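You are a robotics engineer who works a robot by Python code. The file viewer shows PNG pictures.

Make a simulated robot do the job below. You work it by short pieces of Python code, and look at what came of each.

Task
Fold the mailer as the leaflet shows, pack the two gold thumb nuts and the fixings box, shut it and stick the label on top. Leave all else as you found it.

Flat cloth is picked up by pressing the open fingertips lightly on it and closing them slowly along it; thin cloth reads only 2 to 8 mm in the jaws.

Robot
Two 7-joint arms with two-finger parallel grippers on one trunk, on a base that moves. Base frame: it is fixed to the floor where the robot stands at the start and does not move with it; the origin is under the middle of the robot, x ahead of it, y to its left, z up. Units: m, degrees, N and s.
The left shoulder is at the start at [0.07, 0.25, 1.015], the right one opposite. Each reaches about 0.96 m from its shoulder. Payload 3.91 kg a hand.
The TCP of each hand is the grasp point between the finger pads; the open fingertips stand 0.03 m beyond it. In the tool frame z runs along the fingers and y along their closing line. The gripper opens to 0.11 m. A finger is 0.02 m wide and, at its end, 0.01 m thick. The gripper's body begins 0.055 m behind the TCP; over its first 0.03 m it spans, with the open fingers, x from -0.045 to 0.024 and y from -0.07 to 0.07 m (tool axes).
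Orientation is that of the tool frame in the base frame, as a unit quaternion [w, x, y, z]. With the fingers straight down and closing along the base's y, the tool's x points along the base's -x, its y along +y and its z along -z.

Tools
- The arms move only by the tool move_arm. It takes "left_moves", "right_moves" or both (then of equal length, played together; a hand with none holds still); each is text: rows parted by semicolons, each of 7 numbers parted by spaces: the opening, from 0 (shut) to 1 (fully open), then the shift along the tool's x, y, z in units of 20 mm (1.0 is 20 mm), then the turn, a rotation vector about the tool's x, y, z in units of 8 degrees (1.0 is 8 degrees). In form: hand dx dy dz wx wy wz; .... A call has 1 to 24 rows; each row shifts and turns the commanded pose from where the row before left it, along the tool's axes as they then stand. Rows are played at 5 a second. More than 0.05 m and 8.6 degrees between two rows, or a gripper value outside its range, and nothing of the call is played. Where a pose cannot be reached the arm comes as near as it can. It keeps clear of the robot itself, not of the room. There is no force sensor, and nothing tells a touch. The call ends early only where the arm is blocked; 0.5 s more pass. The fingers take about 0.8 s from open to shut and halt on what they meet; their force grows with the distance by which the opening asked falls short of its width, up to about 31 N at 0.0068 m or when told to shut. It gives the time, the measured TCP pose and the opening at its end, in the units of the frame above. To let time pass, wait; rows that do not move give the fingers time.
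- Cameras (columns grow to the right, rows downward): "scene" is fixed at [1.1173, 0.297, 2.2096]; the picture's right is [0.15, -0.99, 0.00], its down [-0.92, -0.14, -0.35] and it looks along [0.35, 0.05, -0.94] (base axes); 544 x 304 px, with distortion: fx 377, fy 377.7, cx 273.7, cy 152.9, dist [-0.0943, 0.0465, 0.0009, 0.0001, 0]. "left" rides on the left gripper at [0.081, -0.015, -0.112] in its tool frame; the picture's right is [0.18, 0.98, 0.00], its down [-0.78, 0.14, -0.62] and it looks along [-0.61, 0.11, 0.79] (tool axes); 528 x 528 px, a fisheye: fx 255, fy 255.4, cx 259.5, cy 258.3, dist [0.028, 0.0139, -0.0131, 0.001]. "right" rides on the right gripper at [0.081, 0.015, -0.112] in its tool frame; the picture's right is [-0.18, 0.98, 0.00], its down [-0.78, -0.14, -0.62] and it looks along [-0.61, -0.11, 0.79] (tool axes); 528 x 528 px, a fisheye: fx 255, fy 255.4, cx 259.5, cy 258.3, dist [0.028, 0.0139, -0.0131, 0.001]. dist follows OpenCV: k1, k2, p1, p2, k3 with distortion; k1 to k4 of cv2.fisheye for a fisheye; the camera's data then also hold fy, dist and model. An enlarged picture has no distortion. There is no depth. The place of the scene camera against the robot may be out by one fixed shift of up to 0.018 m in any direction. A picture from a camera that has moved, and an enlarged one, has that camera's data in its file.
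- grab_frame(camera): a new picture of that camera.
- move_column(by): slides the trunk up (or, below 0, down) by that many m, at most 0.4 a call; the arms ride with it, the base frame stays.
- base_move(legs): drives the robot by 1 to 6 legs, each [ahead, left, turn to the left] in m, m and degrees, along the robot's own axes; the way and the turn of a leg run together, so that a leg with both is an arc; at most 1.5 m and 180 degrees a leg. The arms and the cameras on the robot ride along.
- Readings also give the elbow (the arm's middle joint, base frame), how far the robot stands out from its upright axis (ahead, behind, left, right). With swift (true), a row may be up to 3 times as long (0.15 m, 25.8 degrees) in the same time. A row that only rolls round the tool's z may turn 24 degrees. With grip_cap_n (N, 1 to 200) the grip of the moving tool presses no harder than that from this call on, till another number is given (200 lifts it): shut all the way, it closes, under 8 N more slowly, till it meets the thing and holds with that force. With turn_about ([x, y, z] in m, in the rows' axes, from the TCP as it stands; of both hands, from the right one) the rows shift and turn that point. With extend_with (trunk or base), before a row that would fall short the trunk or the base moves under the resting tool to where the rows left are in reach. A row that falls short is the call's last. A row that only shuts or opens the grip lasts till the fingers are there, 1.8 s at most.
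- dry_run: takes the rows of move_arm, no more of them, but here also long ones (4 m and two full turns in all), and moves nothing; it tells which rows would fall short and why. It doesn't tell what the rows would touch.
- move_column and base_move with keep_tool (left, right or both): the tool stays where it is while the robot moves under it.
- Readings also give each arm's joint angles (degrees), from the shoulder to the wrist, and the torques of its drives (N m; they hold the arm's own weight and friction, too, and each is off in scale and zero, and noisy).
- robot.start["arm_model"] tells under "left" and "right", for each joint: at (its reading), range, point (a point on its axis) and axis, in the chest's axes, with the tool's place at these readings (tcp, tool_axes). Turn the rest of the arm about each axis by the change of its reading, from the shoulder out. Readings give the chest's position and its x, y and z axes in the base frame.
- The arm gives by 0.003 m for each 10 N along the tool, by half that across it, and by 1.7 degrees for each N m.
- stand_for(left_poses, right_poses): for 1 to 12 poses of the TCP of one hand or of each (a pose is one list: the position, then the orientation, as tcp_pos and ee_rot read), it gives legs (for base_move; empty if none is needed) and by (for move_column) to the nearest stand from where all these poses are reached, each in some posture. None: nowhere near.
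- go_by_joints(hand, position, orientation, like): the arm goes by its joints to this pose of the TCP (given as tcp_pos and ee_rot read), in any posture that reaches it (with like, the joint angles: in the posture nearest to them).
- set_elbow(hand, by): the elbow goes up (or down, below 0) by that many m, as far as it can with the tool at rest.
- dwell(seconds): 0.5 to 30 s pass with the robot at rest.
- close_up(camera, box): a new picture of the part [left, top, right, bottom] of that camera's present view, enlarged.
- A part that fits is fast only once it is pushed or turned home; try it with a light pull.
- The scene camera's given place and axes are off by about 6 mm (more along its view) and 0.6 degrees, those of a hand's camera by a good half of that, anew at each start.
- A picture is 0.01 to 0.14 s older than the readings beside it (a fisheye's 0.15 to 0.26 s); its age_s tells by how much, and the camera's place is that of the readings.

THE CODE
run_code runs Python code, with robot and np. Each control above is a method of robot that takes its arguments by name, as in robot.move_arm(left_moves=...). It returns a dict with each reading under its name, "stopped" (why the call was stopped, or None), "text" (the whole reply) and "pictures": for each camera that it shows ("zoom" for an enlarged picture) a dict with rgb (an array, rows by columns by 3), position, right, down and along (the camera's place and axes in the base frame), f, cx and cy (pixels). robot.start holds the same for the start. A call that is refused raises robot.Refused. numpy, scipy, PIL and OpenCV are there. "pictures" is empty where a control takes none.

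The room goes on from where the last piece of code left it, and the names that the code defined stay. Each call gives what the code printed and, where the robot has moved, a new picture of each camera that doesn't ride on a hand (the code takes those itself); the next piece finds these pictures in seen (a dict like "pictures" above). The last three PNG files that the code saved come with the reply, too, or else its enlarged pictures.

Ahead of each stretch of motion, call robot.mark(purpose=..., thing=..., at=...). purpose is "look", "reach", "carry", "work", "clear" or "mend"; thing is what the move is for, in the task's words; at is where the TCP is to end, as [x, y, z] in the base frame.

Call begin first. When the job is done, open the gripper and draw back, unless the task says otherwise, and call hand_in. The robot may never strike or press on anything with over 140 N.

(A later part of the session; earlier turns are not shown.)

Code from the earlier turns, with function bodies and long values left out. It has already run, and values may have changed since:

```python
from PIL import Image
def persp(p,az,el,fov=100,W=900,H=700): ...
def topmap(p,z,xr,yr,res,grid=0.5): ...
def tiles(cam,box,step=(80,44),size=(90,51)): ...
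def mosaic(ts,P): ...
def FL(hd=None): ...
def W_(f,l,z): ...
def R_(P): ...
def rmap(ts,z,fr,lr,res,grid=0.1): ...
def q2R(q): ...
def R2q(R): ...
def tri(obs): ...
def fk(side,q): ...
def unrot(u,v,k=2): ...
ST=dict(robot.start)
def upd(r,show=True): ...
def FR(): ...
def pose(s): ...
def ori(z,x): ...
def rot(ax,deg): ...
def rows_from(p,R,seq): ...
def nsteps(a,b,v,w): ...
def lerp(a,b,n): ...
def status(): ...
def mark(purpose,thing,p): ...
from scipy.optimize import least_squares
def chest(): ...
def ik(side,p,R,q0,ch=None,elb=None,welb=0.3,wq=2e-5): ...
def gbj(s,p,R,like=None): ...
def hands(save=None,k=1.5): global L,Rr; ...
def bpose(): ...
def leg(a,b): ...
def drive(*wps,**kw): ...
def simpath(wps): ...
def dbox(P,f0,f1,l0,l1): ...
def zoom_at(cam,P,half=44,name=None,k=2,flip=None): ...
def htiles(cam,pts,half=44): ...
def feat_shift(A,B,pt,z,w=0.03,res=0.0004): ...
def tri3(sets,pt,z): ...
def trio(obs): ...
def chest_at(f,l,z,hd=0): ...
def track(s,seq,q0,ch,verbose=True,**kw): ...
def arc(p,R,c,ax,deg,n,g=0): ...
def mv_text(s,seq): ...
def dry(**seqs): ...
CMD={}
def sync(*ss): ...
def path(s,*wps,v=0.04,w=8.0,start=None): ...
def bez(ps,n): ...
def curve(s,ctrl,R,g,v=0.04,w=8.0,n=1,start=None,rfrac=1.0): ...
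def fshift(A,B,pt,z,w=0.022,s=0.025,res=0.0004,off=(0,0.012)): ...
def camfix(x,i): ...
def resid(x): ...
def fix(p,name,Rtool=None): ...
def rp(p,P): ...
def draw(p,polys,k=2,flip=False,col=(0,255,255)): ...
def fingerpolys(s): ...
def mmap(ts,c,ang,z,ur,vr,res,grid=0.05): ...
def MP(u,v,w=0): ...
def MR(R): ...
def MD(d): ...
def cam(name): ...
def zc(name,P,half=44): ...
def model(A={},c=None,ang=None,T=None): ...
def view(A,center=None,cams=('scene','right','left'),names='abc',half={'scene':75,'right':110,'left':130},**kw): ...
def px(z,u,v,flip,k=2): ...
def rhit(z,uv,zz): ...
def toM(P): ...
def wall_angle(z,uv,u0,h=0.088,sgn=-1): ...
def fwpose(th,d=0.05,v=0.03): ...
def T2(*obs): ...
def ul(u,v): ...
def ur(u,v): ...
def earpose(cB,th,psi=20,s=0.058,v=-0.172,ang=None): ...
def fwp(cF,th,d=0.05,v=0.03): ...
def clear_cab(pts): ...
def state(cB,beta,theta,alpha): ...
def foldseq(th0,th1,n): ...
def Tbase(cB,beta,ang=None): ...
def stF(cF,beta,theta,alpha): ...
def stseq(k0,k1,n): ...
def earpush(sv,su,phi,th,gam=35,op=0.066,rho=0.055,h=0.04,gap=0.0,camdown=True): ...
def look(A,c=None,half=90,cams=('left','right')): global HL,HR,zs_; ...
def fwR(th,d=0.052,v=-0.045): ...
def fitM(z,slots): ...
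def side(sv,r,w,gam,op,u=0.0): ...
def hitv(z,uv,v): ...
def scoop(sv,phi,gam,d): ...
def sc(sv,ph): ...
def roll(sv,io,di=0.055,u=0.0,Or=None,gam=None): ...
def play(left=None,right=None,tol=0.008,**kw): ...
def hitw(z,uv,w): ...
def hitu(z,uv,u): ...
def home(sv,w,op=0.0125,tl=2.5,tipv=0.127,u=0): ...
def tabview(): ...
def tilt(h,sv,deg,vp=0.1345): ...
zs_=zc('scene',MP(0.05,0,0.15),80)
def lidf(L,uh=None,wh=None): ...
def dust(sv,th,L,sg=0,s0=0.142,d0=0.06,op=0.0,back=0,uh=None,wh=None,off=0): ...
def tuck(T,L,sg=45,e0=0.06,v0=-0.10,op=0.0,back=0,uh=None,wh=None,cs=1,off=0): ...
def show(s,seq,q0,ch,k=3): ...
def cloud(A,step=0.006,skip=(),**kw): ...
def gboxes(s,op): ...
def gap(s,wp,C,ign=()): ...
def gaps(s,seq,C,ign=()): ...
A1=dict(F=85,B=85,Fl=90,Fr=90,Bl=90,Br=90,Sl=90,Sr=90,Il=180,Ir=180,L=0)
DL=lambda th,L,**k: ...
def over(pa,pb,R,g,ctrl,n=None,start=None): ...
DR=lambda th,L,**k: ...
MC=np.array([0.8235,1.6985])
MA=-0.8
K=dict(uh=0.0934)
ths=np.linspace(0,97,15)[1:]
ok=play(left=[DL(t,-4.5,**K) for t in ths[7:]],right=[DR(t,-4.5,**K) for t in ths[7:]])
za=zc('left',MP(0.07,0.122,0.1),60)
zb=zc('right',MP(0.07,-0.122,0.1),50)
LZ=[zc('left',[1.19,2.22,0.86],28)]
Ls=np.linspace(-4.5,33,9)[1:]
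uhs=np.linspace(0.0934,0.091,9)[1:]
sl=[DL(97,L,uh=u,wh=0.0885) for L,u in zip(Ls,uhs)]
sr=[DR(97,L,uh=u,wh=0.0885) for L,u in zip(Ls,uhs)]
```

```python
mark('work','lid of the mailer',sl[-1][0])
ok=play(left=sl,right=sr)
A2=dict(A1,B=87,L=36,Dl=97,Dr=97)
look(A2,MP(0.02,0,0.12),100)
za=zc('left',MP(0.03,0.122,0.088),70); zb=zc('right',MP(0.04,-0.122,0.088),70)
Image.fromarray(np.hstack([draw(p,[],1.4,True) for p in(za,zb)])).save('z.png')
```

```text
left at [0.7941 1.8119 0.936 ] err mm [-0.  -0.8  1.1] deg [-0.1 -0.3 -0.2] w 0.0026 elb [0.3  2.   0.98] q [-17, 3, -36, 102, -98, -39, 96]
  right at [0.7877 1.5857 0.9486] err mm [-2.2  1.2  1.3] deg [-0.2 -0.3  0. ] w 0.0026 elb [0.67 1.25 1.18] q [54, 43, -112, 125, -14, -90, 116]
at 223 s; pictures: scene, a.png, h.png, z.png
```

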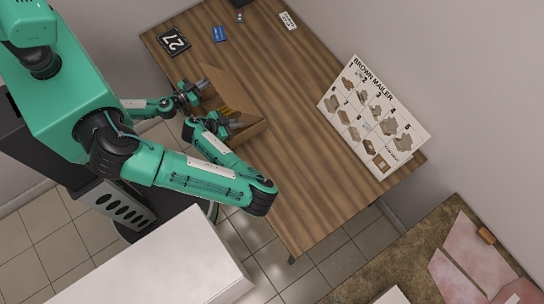

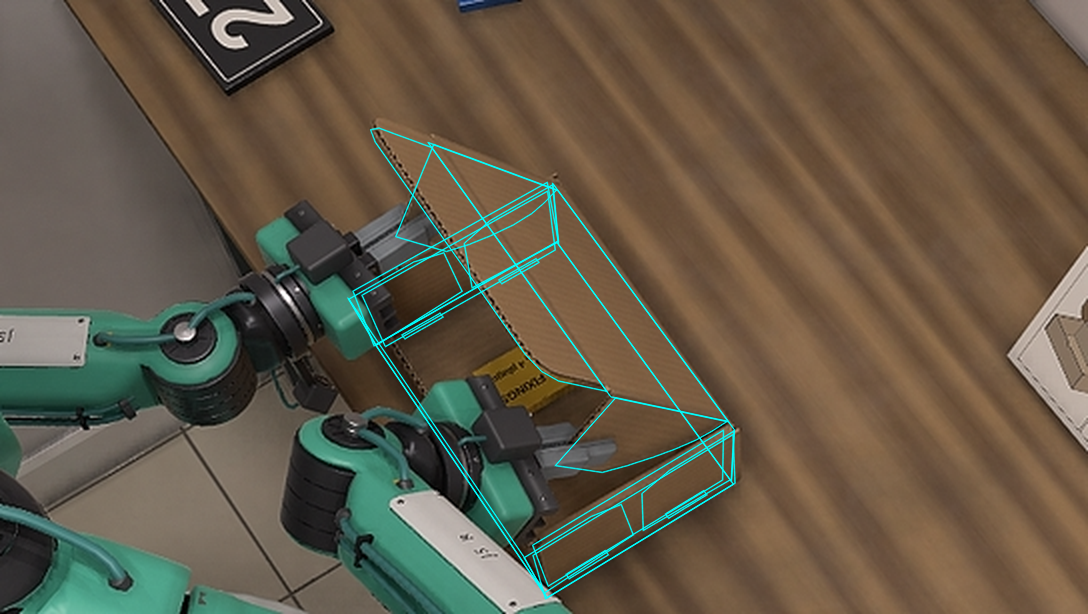

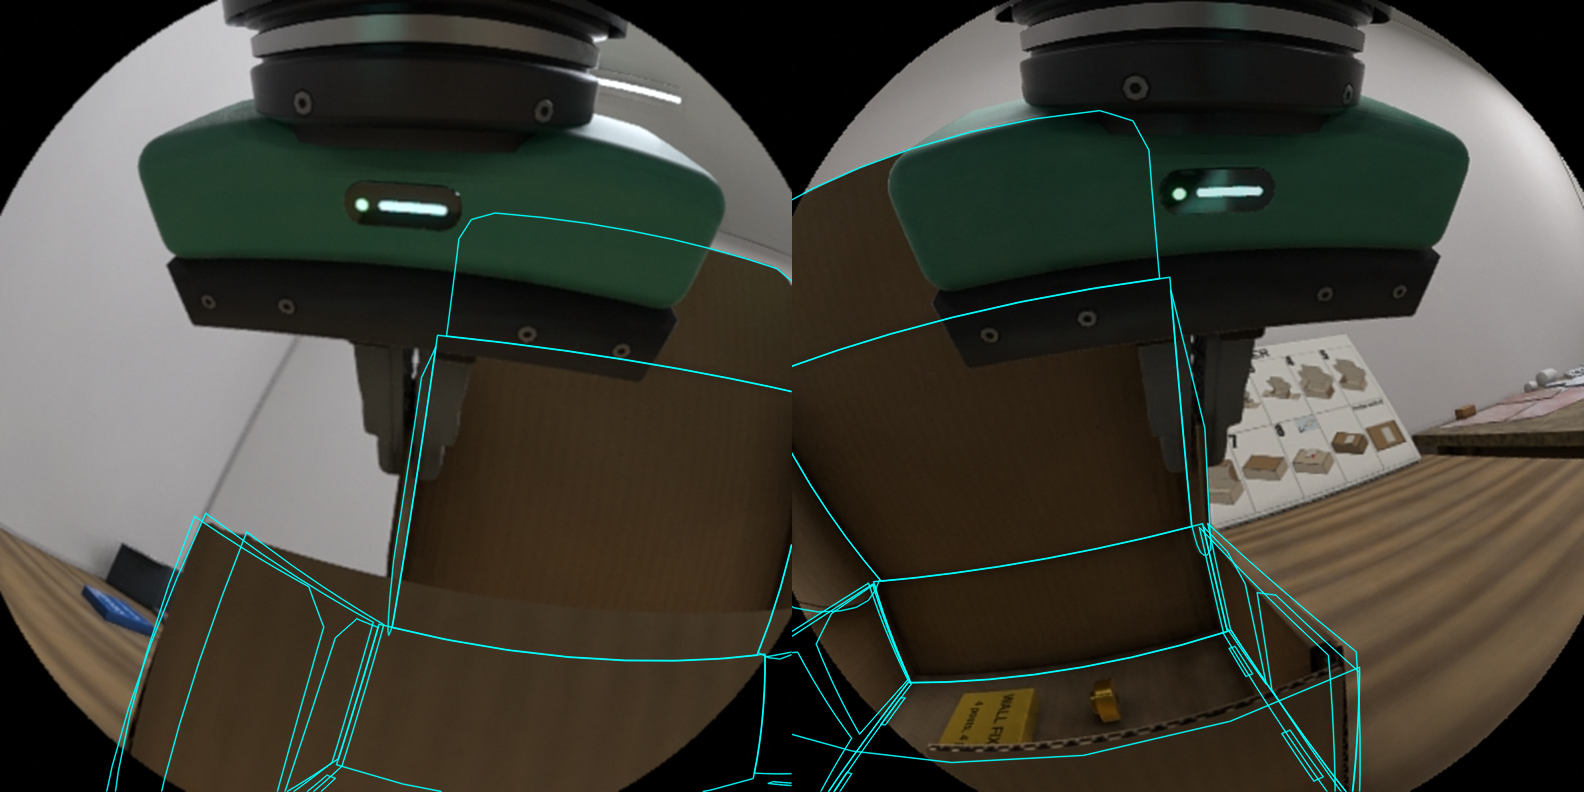

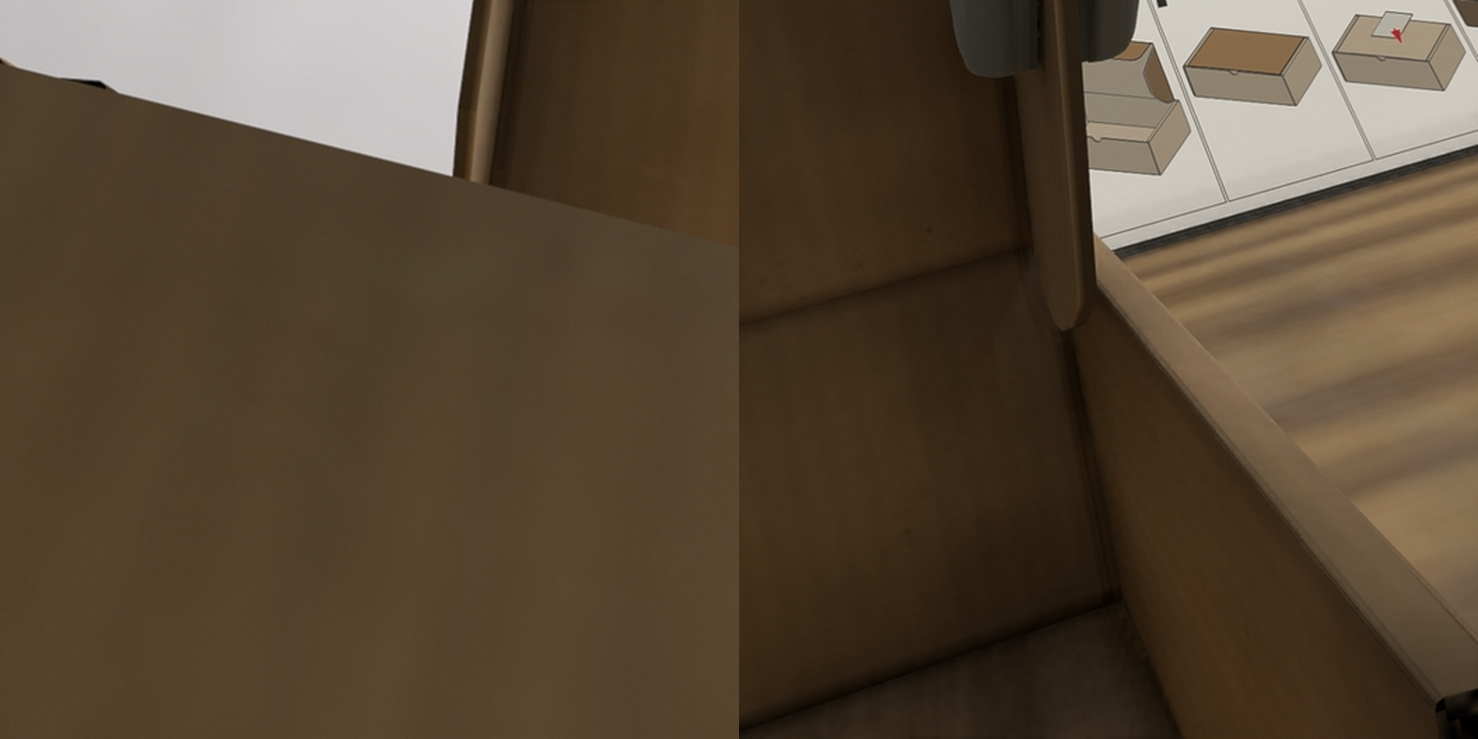

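```python
K2=dict(uh=0.091,wh=0.0885)
def fork(L,T,e=0.055,op=0.07,v=-0.015,pitch=0,off=0,uh=0.091,wh=0.0885):
    H,s,d=lidf(L,uh,wh); C=H+0.1695*s; f=np.radians(L+T)
    c=C+e*np.array([-np.sin(f),0,np.cos(f)])+(0.0015+0.005+off)*np.array([np.cos(f),0,np.sin(f)])
    g=np.radians(pitch); z=np.array([np.sin(g),0,-np.cos(g)]); y=np.array([np.cos(g),0,np.sin(g)])
    p=c-z*0.0235+y*(0.005+op/2)+[0,v,0]
    return MP(*p),MR(ori(z,[0,-1,0])),op/0.11
def CL(L,T,th=90): return cloud(dict(A1,B=87,L=L+3,Dl=th,Dr=th,T=T),skip=('base',))
C2=CL(33,0)
sr=[DR(90,33,**K2),DR(90,33,op=0.022,**K2)]; sr+=path('right',DR(90,33,op=0.026,back=0.055,**K2),start=sr[-1],v=0.03)
tg=fork(33,0,e=0.06,off=0.014)
sr+=curve('right',[MP(-0.10,-0.22,0.24),MP(0.04,-0.27,0.33),MP(0.05,-0.14,0.33),tg[0]],tg[1],tg[2],start=sr[-1],v=0.04,w=8.4,rfrac=0.85)
gaps('right',sr,C2); q=show('right',sr,ST['right_joint angles'],chest(),3)
Ts=np.linspace(0,106,11); es=np.linspace(0.06,0.051,11)
st=[fork(33,T,e) for T,e in zip(Ts,es)]
for T,w in zip(Ts,st):
    C=CL(33,T); print(round(T),toM(w[0]).round(3),gap('right',w,C,ign=[('tip','T')]),gap('left',DL(90,33,op=0.003,**K2),{'T':C['T']}))
show('right',st,q,chest(),3)
```

```text
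right 0:-2 tip-1/Dr | 1:9 tip-1/Dr | 2:10 tip+1/Dr | 3:20 tip+1/Dr | 4:25 tip+1/Dr | 5:34 tip+1/Dr | 6:44 tip+1/Dr | 7:52 body/T | 8:52 fin+1/T | 9:50 fin+1/T | 10:47 tip+1/T | 11:40 tip+1/T | 12:34 tip+1/T | 13:28 tip+1/T | 14:25 tip+1/T | 15:23 tip+1/T | 16:20 tip+1/T | 17:17 tip+1/T | 18:11 tip+1/T
   0 [  56.   45. -115.  125.  -15.  -85.  112.] e 0.000 elb [0.67 1.24 1.2 ] wr [0.63 1.58 1.06] cab 0.21
   3 [  55.   46. -116.  134.  -17.  -93.  110.] e 0.000 elb [0.66 1.23 1.2 ] wr [0.59 1.58 1.09] cab 0.21
   6 [  73.   64. -122.  141.   -2.  -67.   86.] e 0.000 elb [0.61 1.15 1.3 ] wr [0.62 1.49 1.15] cab 0.25
   9 [  96.   69. -125.  136.   38.  -51.   44.] e 0.000 elb [0.59 1.14 1.37] wr [0.71 1.46 1.23] cab 0.34
   12 [ 105.   55. -124.  125.   71.  -54.   13.] e 0.000 elb [0.67 1.19 1.42] wr [0.8  1.51 1.28] cab 0.43
   15 [ 105.   38. -120.  115.   90.  -63.   -8.] e 0.000 elb [0.74 1.28 1.44] wr [0.85 1.6  1.29] cab 0.43
   18 [ 102.   26. -118.  110.   94.  -66.   -7.] e 0.000 elb [0.78 1.35 1.44] wr [0.85 1.68 1.29] cab 0.43
0 [ 0.011 -0.015  0.308] (np.float64(0.009858812171957526), 'fin+1', 'T') (np.float64(0.06743468511158741), 'tip-1', 'T')
11 [ 0.003 -0.015  0.301] (np.float64(0.013249940074618698), 'fin+1', 'T') (np.float64(0.06743468511158741), 'tip-1', 'T')
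21 [-0.005 -0.015  0.293] (np.float64(0.017130421246402305), 'fin+1', 'T') (np.float64(0.06743468511158741), 'tip-1', 'T')
32 [-0.01  -0.015  0.284] (np.float64(0.021246640617092534), 'fin+1', 'T') (np.float64(0.06216617826715738), 'body', 'T')
42 [-0.014 -0.015  0.275] (np.float64(0.025113977098988192), 'fin+1', 'T') (np.float64(0.049600721253902504), 'body', 'T')
53 [-0.016 -0.015  0.265] (np.float64(0.018245186842231902), 'tip-1', 'L') (np.float64(0.035310699817398004), 'body', 'T')
64 [-0.016 -0.015  0.254] (np.float64(0.012640693149534723), 'tip-1', 'L') (np.float64(0.02072381124346526), 'body', 'T')
74 [-0.015 -0.015  0.244] (np.float64(0.008756112400079664), 'tip-1', 'L') (np.float64(0.008775293828346542), 'body', 'T')
85 [-0.011 -0.015  0.235] (np.float64(0.006664925962710904), 'tip-1', 'L') (np.float64(0.011516227645826821), 'body', 'T')
95 [-0.006 -0.015  0.227] (np.float64(0.0063749047440138824), 'tip-1', 'L') (np.float64(0.013569682841645416), 'fin-1', 'T')
106 [ 0.    -0.015  0.22 ] (np.float64(0.007838403224393414), 'tip-1', 'L') (np.float64(0.0038822044729579772), 'fin-1', 'T')
   0 [ 102.   26. -118.  112.   92.  -65.   -5.] e 0.000 elb [0.78 1.35 1.44] wr [0.83 1.68 1.28] cab 0.43
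   3 [ 100.   26. -120.  114.   88.  -63.   -0.] e 0.000 elb [0.79 1.35 1.43] wr [0.81 1.68 1.26] cab 0.43
   6 [  97.   25. -122.  114.   85.  -61.    1.] e 0.000 elb [0.79 1.36 1.41] wr [0.81 1.68 1.23] cab 0.43
   9 [  95.   24. -123.  110.   83.  -59.    0.] e 0.000 elb [0.79 1.37 1.39] wr [0.82 1.68 1.2 ] cab 0.43
   10 [  94.   24. -123.  109.   83.  -59.   -1.] e 0.000 elb [0.79 1.37 1.38] wr [0.82 1.68 1.19] cab 0.43
at 223 s; pictures: none, as the robot has not moved
```

```python
mark('clear','right dust flap',sr[3][0])
ok=play(left=[DL(90.5,33,**K2)],right=sr[:1],grip_cap_n=200)
mark('reach','tuck flap of the lid',sr[-1][0])
if ok: ok=play(right=sr[1:])
A2=dict(A1,B=87,L=36,Dl=90,Dr=90)
look(A2,MP(0.02,0,0.12),100)
```

```text
left at [0.7943 1.8197 0.9361] err mm [ 0.5 -0.6  1.5] deg [ 0.  -0.2 -0.1] w 0.0026 elb [0.3  2.03 0.98] q [-16, 7, -36, 104, -96, -34, 93]
  right at [0.7861 1.5772 0.9467] err mm [-3.3  0.2 -0.4] deg [-0.2 -0.3 -0.1] w 0.0023 elb [0.67 1.24 1.2 ] q [56, 45, -115, 126, -16, -86, 111]
  right at [0.8428 1.6866 1.0967] err mm [-3.6  3.4 -1.4] deg [-0.3  0.1 -0. ] w 0.0701 elb [0.78 1.35 1.44] q [102, 26, -117, 111, 92, -66, -5]
at 228 s; pictures: scene, a.png, h.png
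```

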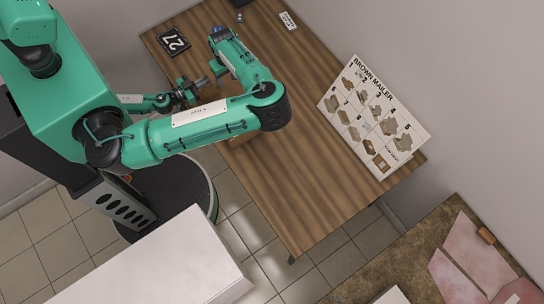

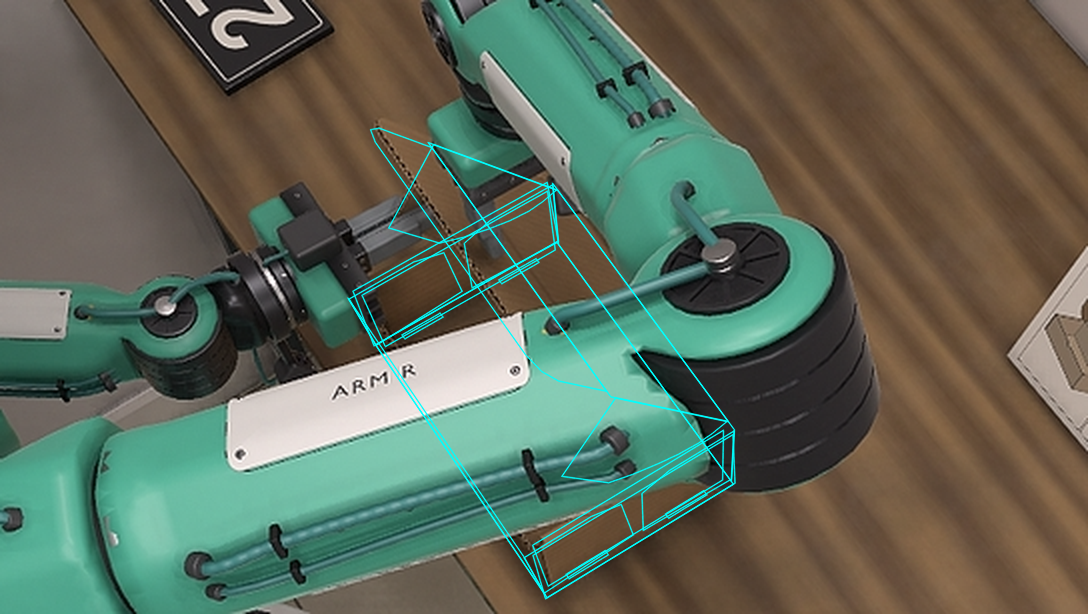

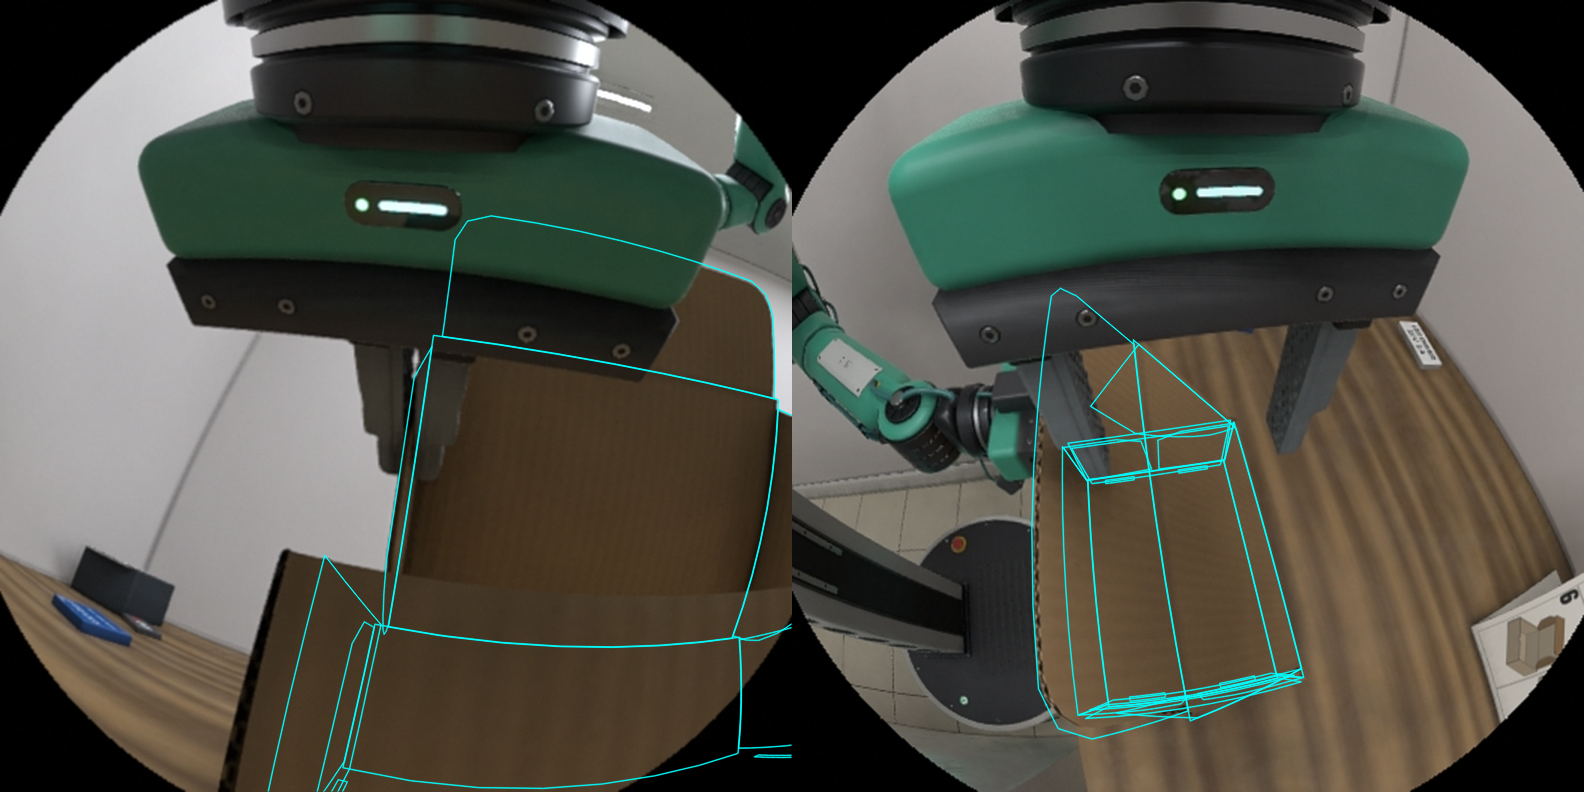

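```python
BI=np.array([0.0025,-0.002,0.0005])
def fk_(*a,**k):
    p,R,g=fork(*a,**k); return p+BI,R,g
Ts=np.linspace(0,105,11); st=[fk_(33,T,e) for T,e in zip(Ts,es)]
mark('work','tuck flap of the lid',st[-1][0])
ok=play(right=st[:7])
look(dict(A2,T=Ts[6]),MP(0.02,0,0.12),100)
```

```text
right at [0.8075 1.6834 1.039 ] err mm [-2.   1.7  1.1] deg [-0.1  0.  -0.1] w 0.0699 elb [0.79 1.36 1.41] q [97, 25, -121, 114, 84, -62, 2]
at 230 s; pictures: scene, a.png, h.png
```

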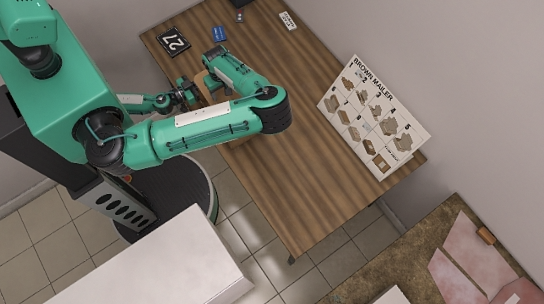

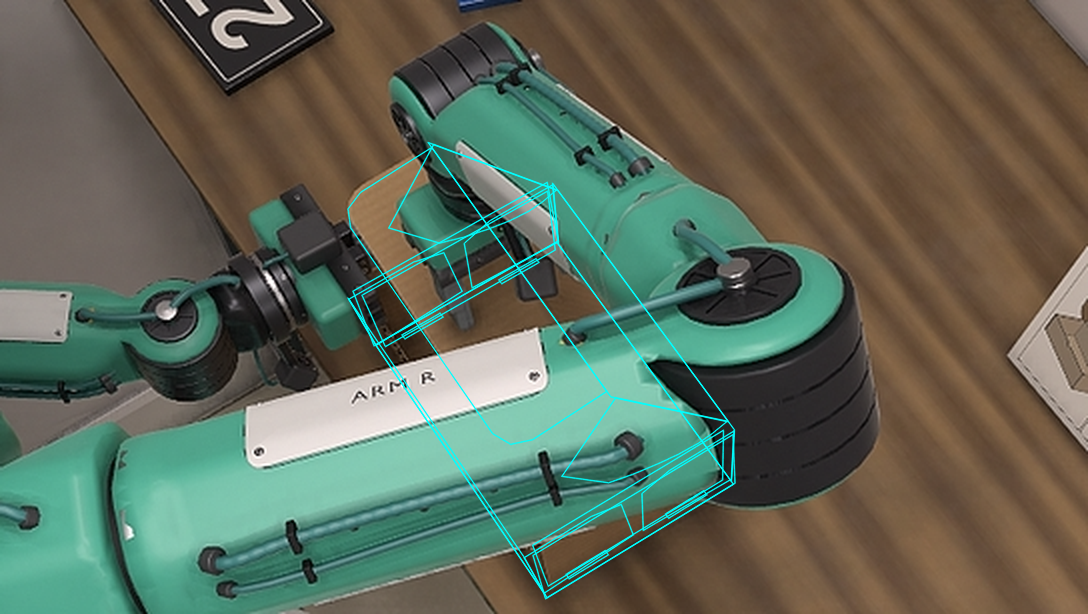

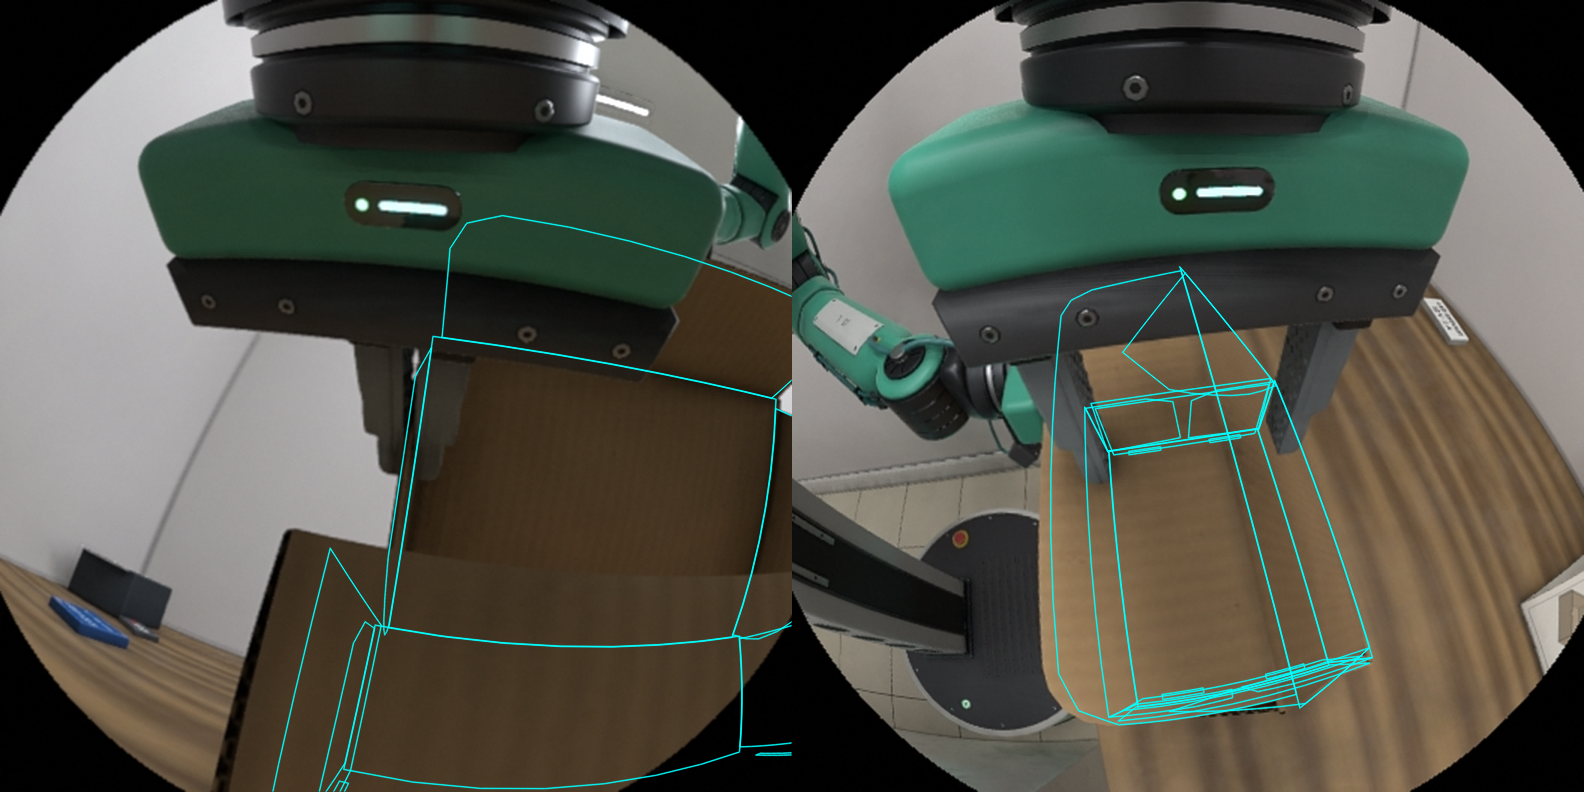

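```python
ops=[0.07,0.07,0.068,0.064]
st2=[fk_(33,T,e,op=o) for T,e,o in zip(Ts[7:],es[7:],ops)]
ok=play(right=st2)
look(dict(A2,T=105),MP(0.02,0,0.12),100)
za=zc('left',MP(-0.04,-0.0,0.18),110); zb=zc('right',MP(0.0,-0.04,0.19),120)
m=[v for k,v in model(dict(A2,T=105)).items() if k in('L','T','Dr','Dl')]
Image.fromarray(np.hstack([draw(p,m,1.4,True) for p in(za,zb)])).save('z.png')
```

```text
right at [0.8211 1.6827 1.0024] err mm [-1.4  1.1 -1.2] deg [-0.3 -0.  -0. ] w 0.0636 elb [0.8  1.37 1.39] q [94, 24, -123, 110, 82, -60, 0]
at 231 s; pictures: scene, a.png, h.png, z.png
```

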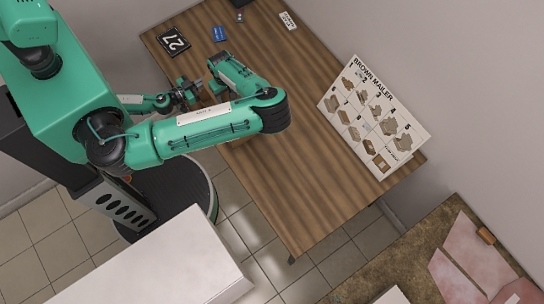

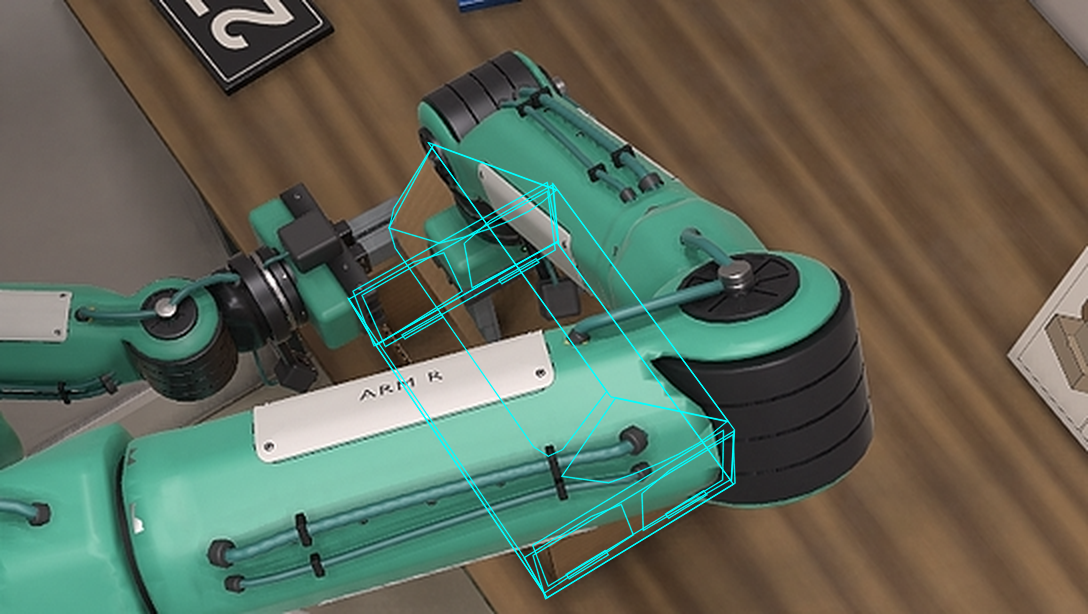

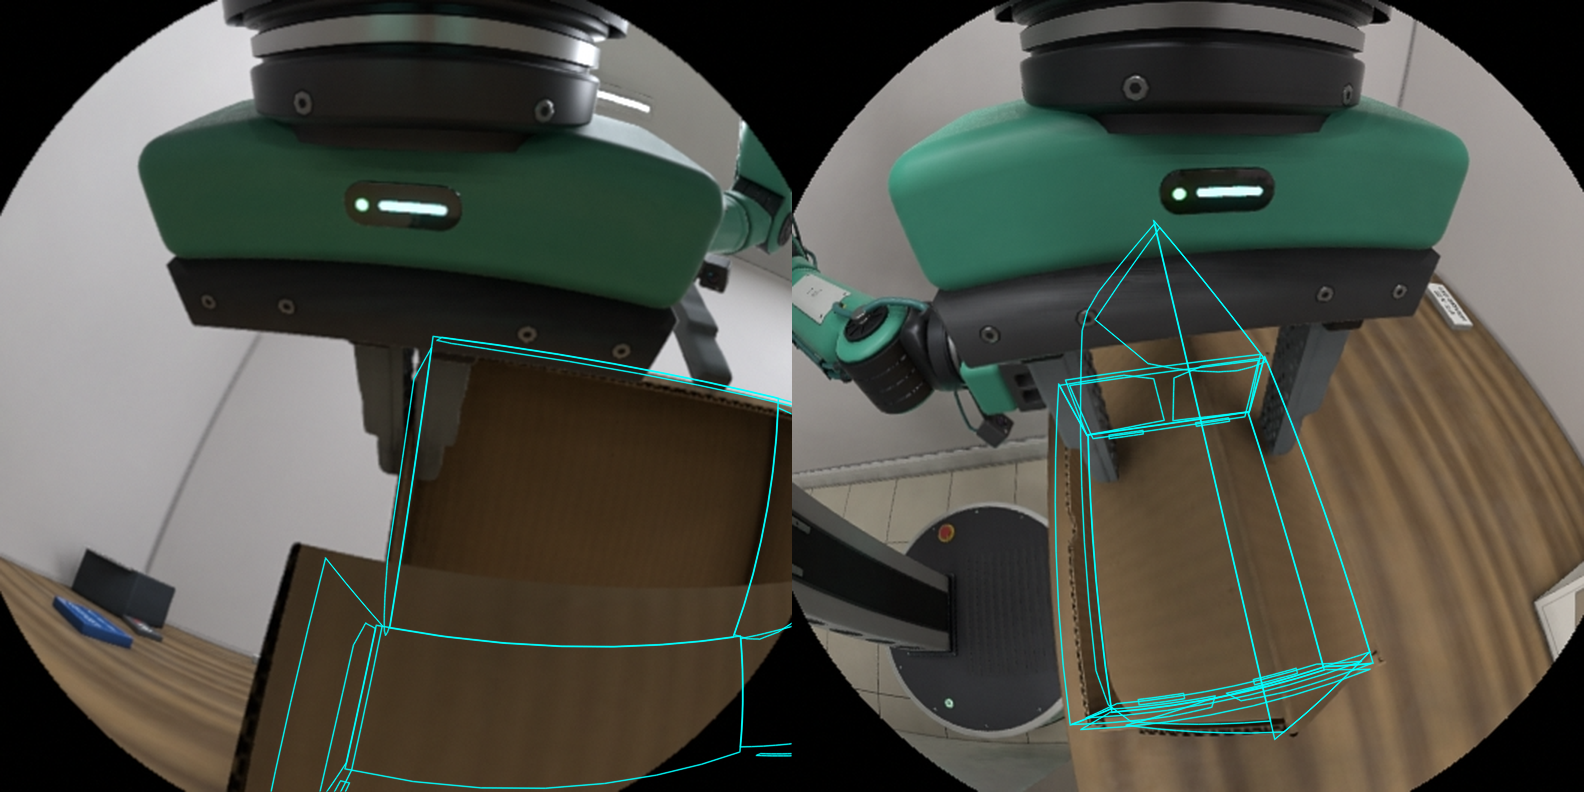

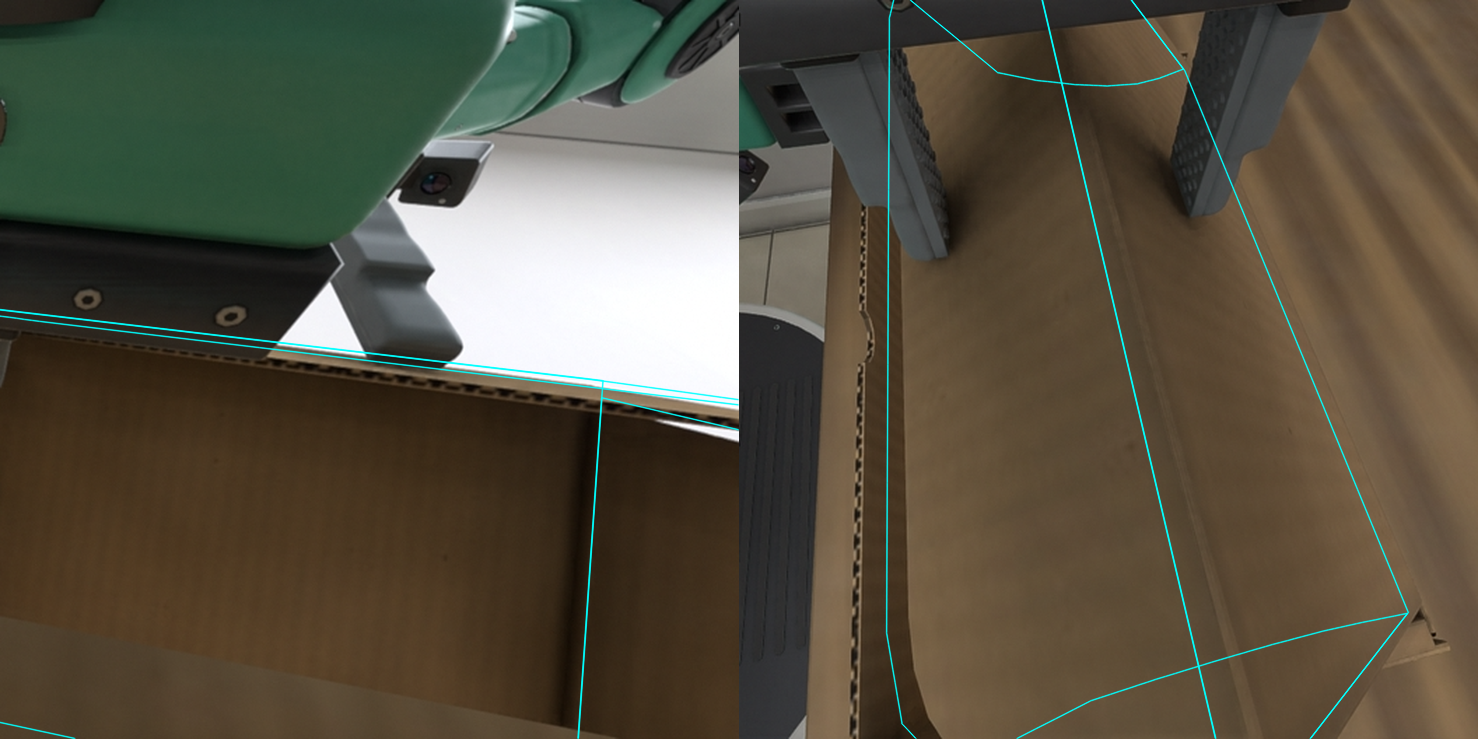

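```python
def ray(z,uv):
    o=R_(z['position']); zz=o[2]-0.1
    d=None
    for dz in(-0.1,0.1):
        P=rhit(z,uv,o[2]+dz); d=P-o
        if (FR()@d)@z['along']>0: break
    return o,d/np.linalg.norm(d)
def fitbox(obs,A,keys,x0=None,prior=0.0002):
    rs=[(ray(z,uv),n,i,j) for z,uv,n,i,j in obs]
    def unpack(x):
        a=dict(A); a.update({k:A[k]+x[3+i] for i,k in enumerate(keys)}); return a,MC+x[:2]/1000,MA+x[2]
    def f(x):
        a,c,an=unpack(x); M=model(a,c,an); r=[]
        for (o,d),n,i,j in rs:
            p,q=M[n][i],M[n][j]
            if i==j: r+=list(np.cross(d,p-o))
            else:
                m=np.cross(d,q-p); r.append((p-o)@m/np.linalg.norm(m))
        return np.r_[r,prior*x]
    s=least_squares(f,np.zeros(3+len(keys))); a,c,an=unpack(s.x)
    print({k:round(a[k],1) for k in keys},c.round(4),round(an,2),'res mm',(s.fun[:-len(s.x)]*1000).round(1)); return a,c,an
Pb=lambda u,v:(zb,px(zb,u-739,v,True,1.4)); Pa=lambda u,v:(za,px(za,u,v,True,1.4))
obs=[(*Pb(1098,160),'L',2,3),(*Pb(1165,420),'L',2,3),(*Pb(1245,700),'L',2,3),(*Pb(900,270),'T',3,4),(*Pb(905,600),'T',3,4),
     (*Pb(862,220),'F',2,3),(*Pb(856,700),'F',2,3),(*Pb(1421,612),'L',0,0),(*Pb(1186,54),'B',2,2),
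     (*Pa(300,365),'T',3,4),(*Pa(700,413),'T',3,4),(*Pa(5,617),'F',2,3),(*Pa(560,725),'F',2,3),
     (HL,px(HL,297,545,True,1.5),'F',2,2),(zs_,px(zs_,432,146,False,2),'L',2,2)]
A3,c3,an3=fitbox(obs,dict(A2,T=105),['F','B','L','T'])
m=list(model(A3,c3,an3).values())
Image.fromarray(np.hstack([draw(p,m,1.4,True) for p in(za,zb)])).save('z.png')
Image.fromarray(draw(zs_,m,2)).save('a.png')
C=cloud(A3,c=c3,ang=an3); w=(*pose('right'),ST['right_grip_width']/0.11)
print(gap('right',w,{'L':C['L']}),gap('right',w,{'T':C['T']}))
```

```text
Traceback (most recent call last):
  File "code122", line 5, in ray
    P=rhit(z,uv,o[2]+dz); d=P-o
  File "code31", line 5, in rhit
    def rhit(z,uv,zz): return R_(hit(z,uv,zz))
                                 ~~~^^^^^^^^^
  File "code3", line 32, in hit
    d=ray(p,uv); return p['position']+d*(z-p['position'][2])/d[2]
  File "code122", line 2, in ray
    o=R_(z['position']); zz=o[2]-0.1
RecursionError: maximum recursion depth exceeded
at 231 s; pictures: none, as the robot has not moved
```

```python
import linecache,re
src=''.join(linecache.getlines('code3')); mm=re.search(r'^def ray\(.*?(?=^\S)',src,re.S|re.M); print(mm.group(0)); exec(mm.group(0),globals())
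def rray(z,uv):
    d=FR().T@ray(z,uv); return R_(z['position']),d/np.linalg.norm(d)
def fitbox(obs,A,keys,prior=0.0001):
    rs=[(rray(z,uv),n,i,j) for z,uv,n,i,j in obs]
    def unpack(x):
        a=dict(A); a.update({k:A[k]+x[3+i] for i,k in enumerate(keys)}); return a,MC+x[:2]/1000,MA+x[2]
    def f(x):
        a,c,an=unpack(x); M=model(a,c,an); r=[]
        for (o,d),n,i,j in rs:
            p,q=M[n][i],M[n][j]
            if i==j: r+=list(np.cross(d,p-o))
            else:
                m=np.cross(d,q-p); r.append((p-o)@m/np.linalg.norm(m))
        return np.r_[r,prior*x]
    s=least_squares(f,np.zeros(3+len(keys))); a,c,an=unpack(s.x)
    print({k:round(float(a[k]),1) for k in keys},c.round(4),round(an,2),'res mm',(s.fun[:-len(s.x)]*1000).round(1)); return a,c,an
A3,c3,an3=fitbox(obs,dict(A2,T=105),['F','B','L','T'])
m=list(model(A3,c3,an3).values())
Image.fromarray(np.hstack([draw(p,m,1.4,True) for p in(za,zb)])).save('z.png')
Image.fromarray(draw(zs_,m,2)).save('a.png')
C=cloud(A3,c=c3,ang=an3); w=(*pose('right'),ST['right_grip_width']/0.11)
print(gap('right',w,{'L':C['L']}),gap('right',w,{'T':C['T']}))
```

```text
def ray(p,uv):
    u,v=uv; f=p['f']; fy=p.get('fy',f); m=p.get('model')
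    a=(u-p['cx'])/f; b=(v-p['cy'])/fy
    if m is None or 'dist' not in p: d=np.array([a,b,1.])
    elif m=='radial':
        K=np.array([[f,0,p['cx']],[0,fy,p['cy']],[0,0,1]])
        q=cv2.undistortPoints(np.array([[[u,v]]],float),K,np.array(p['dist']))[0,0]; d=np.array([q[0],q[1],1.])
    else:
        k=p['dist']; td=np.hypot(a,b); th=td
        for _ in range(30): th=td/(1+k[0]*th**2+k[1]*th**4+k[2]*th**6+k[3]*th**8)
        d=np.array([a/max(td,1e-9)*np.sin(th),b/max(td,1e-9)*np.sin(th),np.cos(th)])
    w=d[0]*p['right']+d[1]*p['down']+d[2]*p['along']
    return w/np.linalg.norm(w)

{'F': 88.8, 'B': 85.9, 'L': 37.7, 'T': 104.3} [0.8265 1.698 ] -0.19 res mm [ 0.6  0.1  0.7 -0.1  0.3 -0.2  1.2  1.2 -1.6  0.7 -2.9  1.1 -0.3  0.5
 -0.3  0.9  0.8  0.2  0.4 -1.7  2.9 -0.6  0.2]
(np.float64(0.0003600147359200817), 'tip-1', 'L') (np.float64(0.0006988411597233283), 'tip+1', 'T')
at 231 s; pictures: z.png, a.png
```

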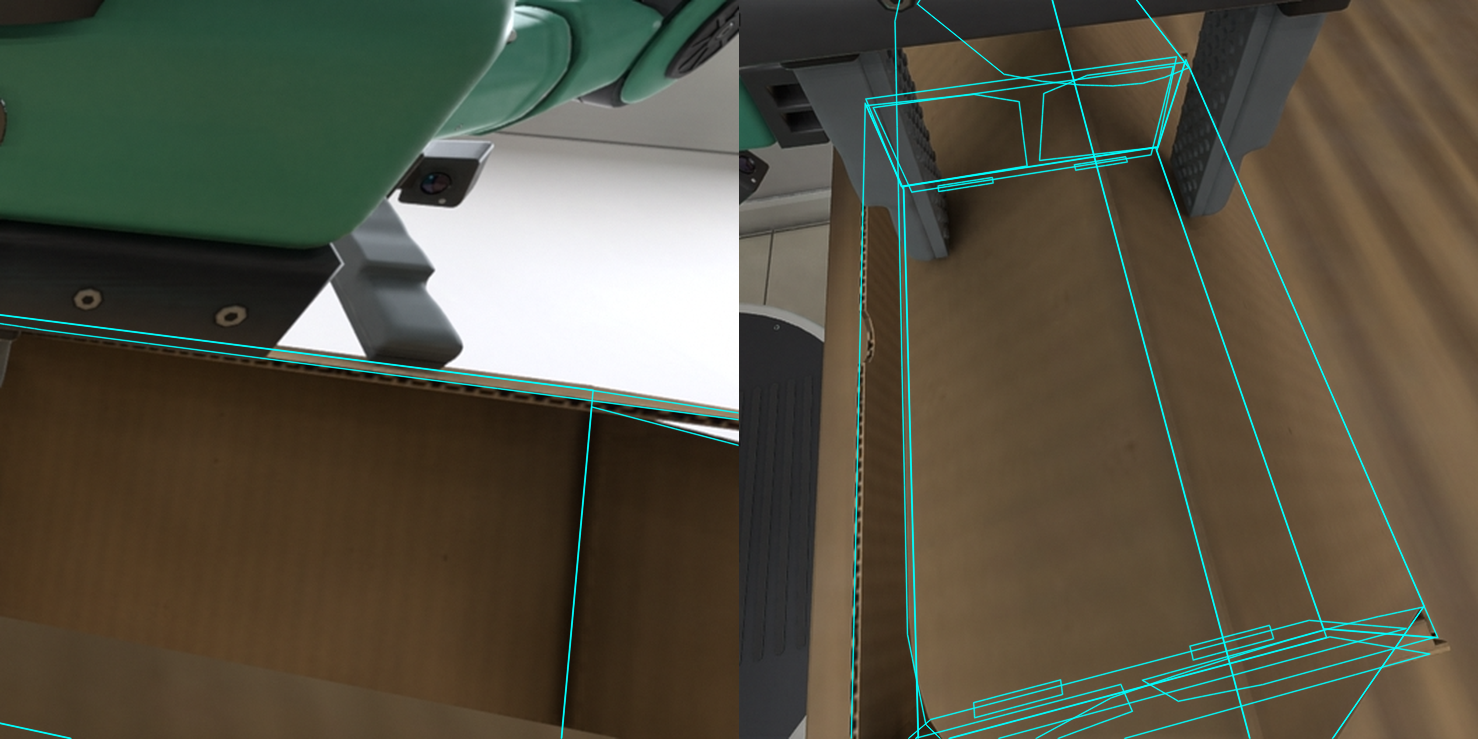

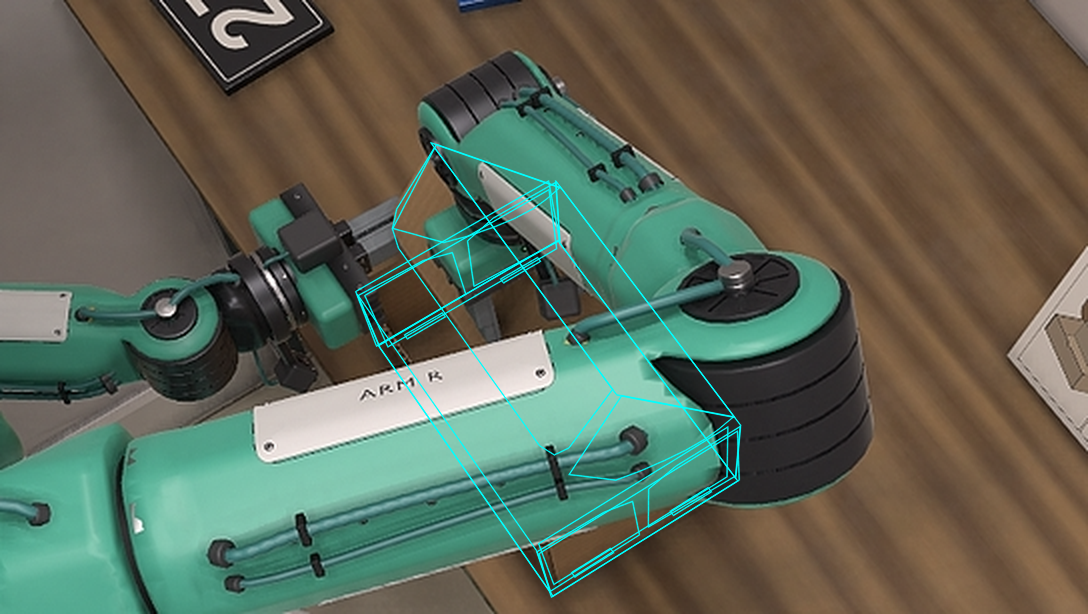

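```python
C3={k:v for k,v in cloud(A3,c=c3,ang=an3).items() if k!='base'}
p0,R0,_=CMD['left']
sl=[(p0,R0,0.016/0.11)]; sl+=path('left',(p0-0.052*R0[:,2],R0,0.02/0.11),start=sl[-1],v=0.03)
Rw=rot('z',-12)@rot('l',12)@R0; print(Rw[:,2])
sl+=curve('left',[p0-0.07*R0[:,2]+[0,0.03,0.005],[0.735,1.92,0.96],[0.77,1.97,0.975]],Rw,0.03/0.11,start=sl[-1],v=0.04)
gaps('left',sl,C3); show('left',sl,ST['left_joint angles'],chest(),2); dry(left=sl)
```

```text
[ 0.94765127 -0.20838718 -0.24193357]
left 0:2 fin-1/T | 1:4 fin-1/T | 2:6 tip-1/T | 3:18 tip-1/Dl | 4:40 tip-1/Dl | 5:66 tip-1/Dl | 6:92 tip-1/Dl | 7:117 tip-1/Dl
   0 [-16.   6. -36. 104. -95. -34.  93.] e 0.000 elb [0.3  2.03 0.98] wr [0.6  1.82 0.94] cab 0.43
   2 [ -22.    9.  -39.  108. -100.  -37.   96.] e 0.000 elb [0.26 2.05 0.99] wr [0.55 1.82 0.94] cab 0.42
   4 [-25.  19. -33. 118. -81. -30.  85.] e 0.000 elb [0.25 2.11 1.01] wr [0.55 1.9  0.97] cab 0.50
   6 [-21.  33. -32. 123. -58. -31.  76.] e 0.000 elb [0.28 2.21 1.04] wr [0.57 1.97 1.01] cab 0.58
   7 [-17.  41. -32. 124. -48. -31.  75.] e 0.000 elb [0.31 2.25 1.07] wr [0.59 2.01 1.02] cab 0.62
every row is in reach
at 231 s; pictures: scene
```

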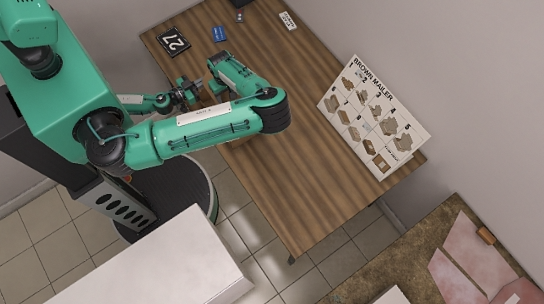

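```python
sl=[(p0,R0,0.016/0.11)]; sl+=path('left',(p0-0.052*R0[:,2],R0,0.02/0.11),start=sl[-1],v=0.03)
Rw=rot('z',-8)@rot('l',8)@R0
sl+=curve('left',[p0-0.062*R0[:,2]+[0,0.03,0.005],[0.75,1.895,0.955]],Rw,0.03/0.11,start=sl[-1],v=0.04)
gaps('left',sl,C3); o=track('left',sl,ST['left_joint angles'],chest(),verbose=False); print([x[2][3].round(2) for x in o[-2:]])
assert o[-1][2][3][1]<2.21
mark('clear','left dust flap',sl[-1][0])
ok=play(left=sl)
MC=c3.copy(); MA=an3
look(A3,MP(0.02,0,0.12),100)
```

```text
left 0:2 fin-1/T | 1:4 fin-1/T | 2:6 tip-1/T | 3:17 tip-1/Dl | 4:44 tip-1/Dl
[array([0.25, 2.09, 1.01]), array([0.28, 2.15, 1.02])]
  left at [0.7504 1.8961 0.9561] err mm [0.4 1.1 1.1] deg [ 0.2 -0.2 -0. ] w 0.0294 elb [0.25 2.13 1.02] q [-24, 21, -31, 120, -68, -27, 75]
at 233 s; pictures: scene, a.png, h.png
```

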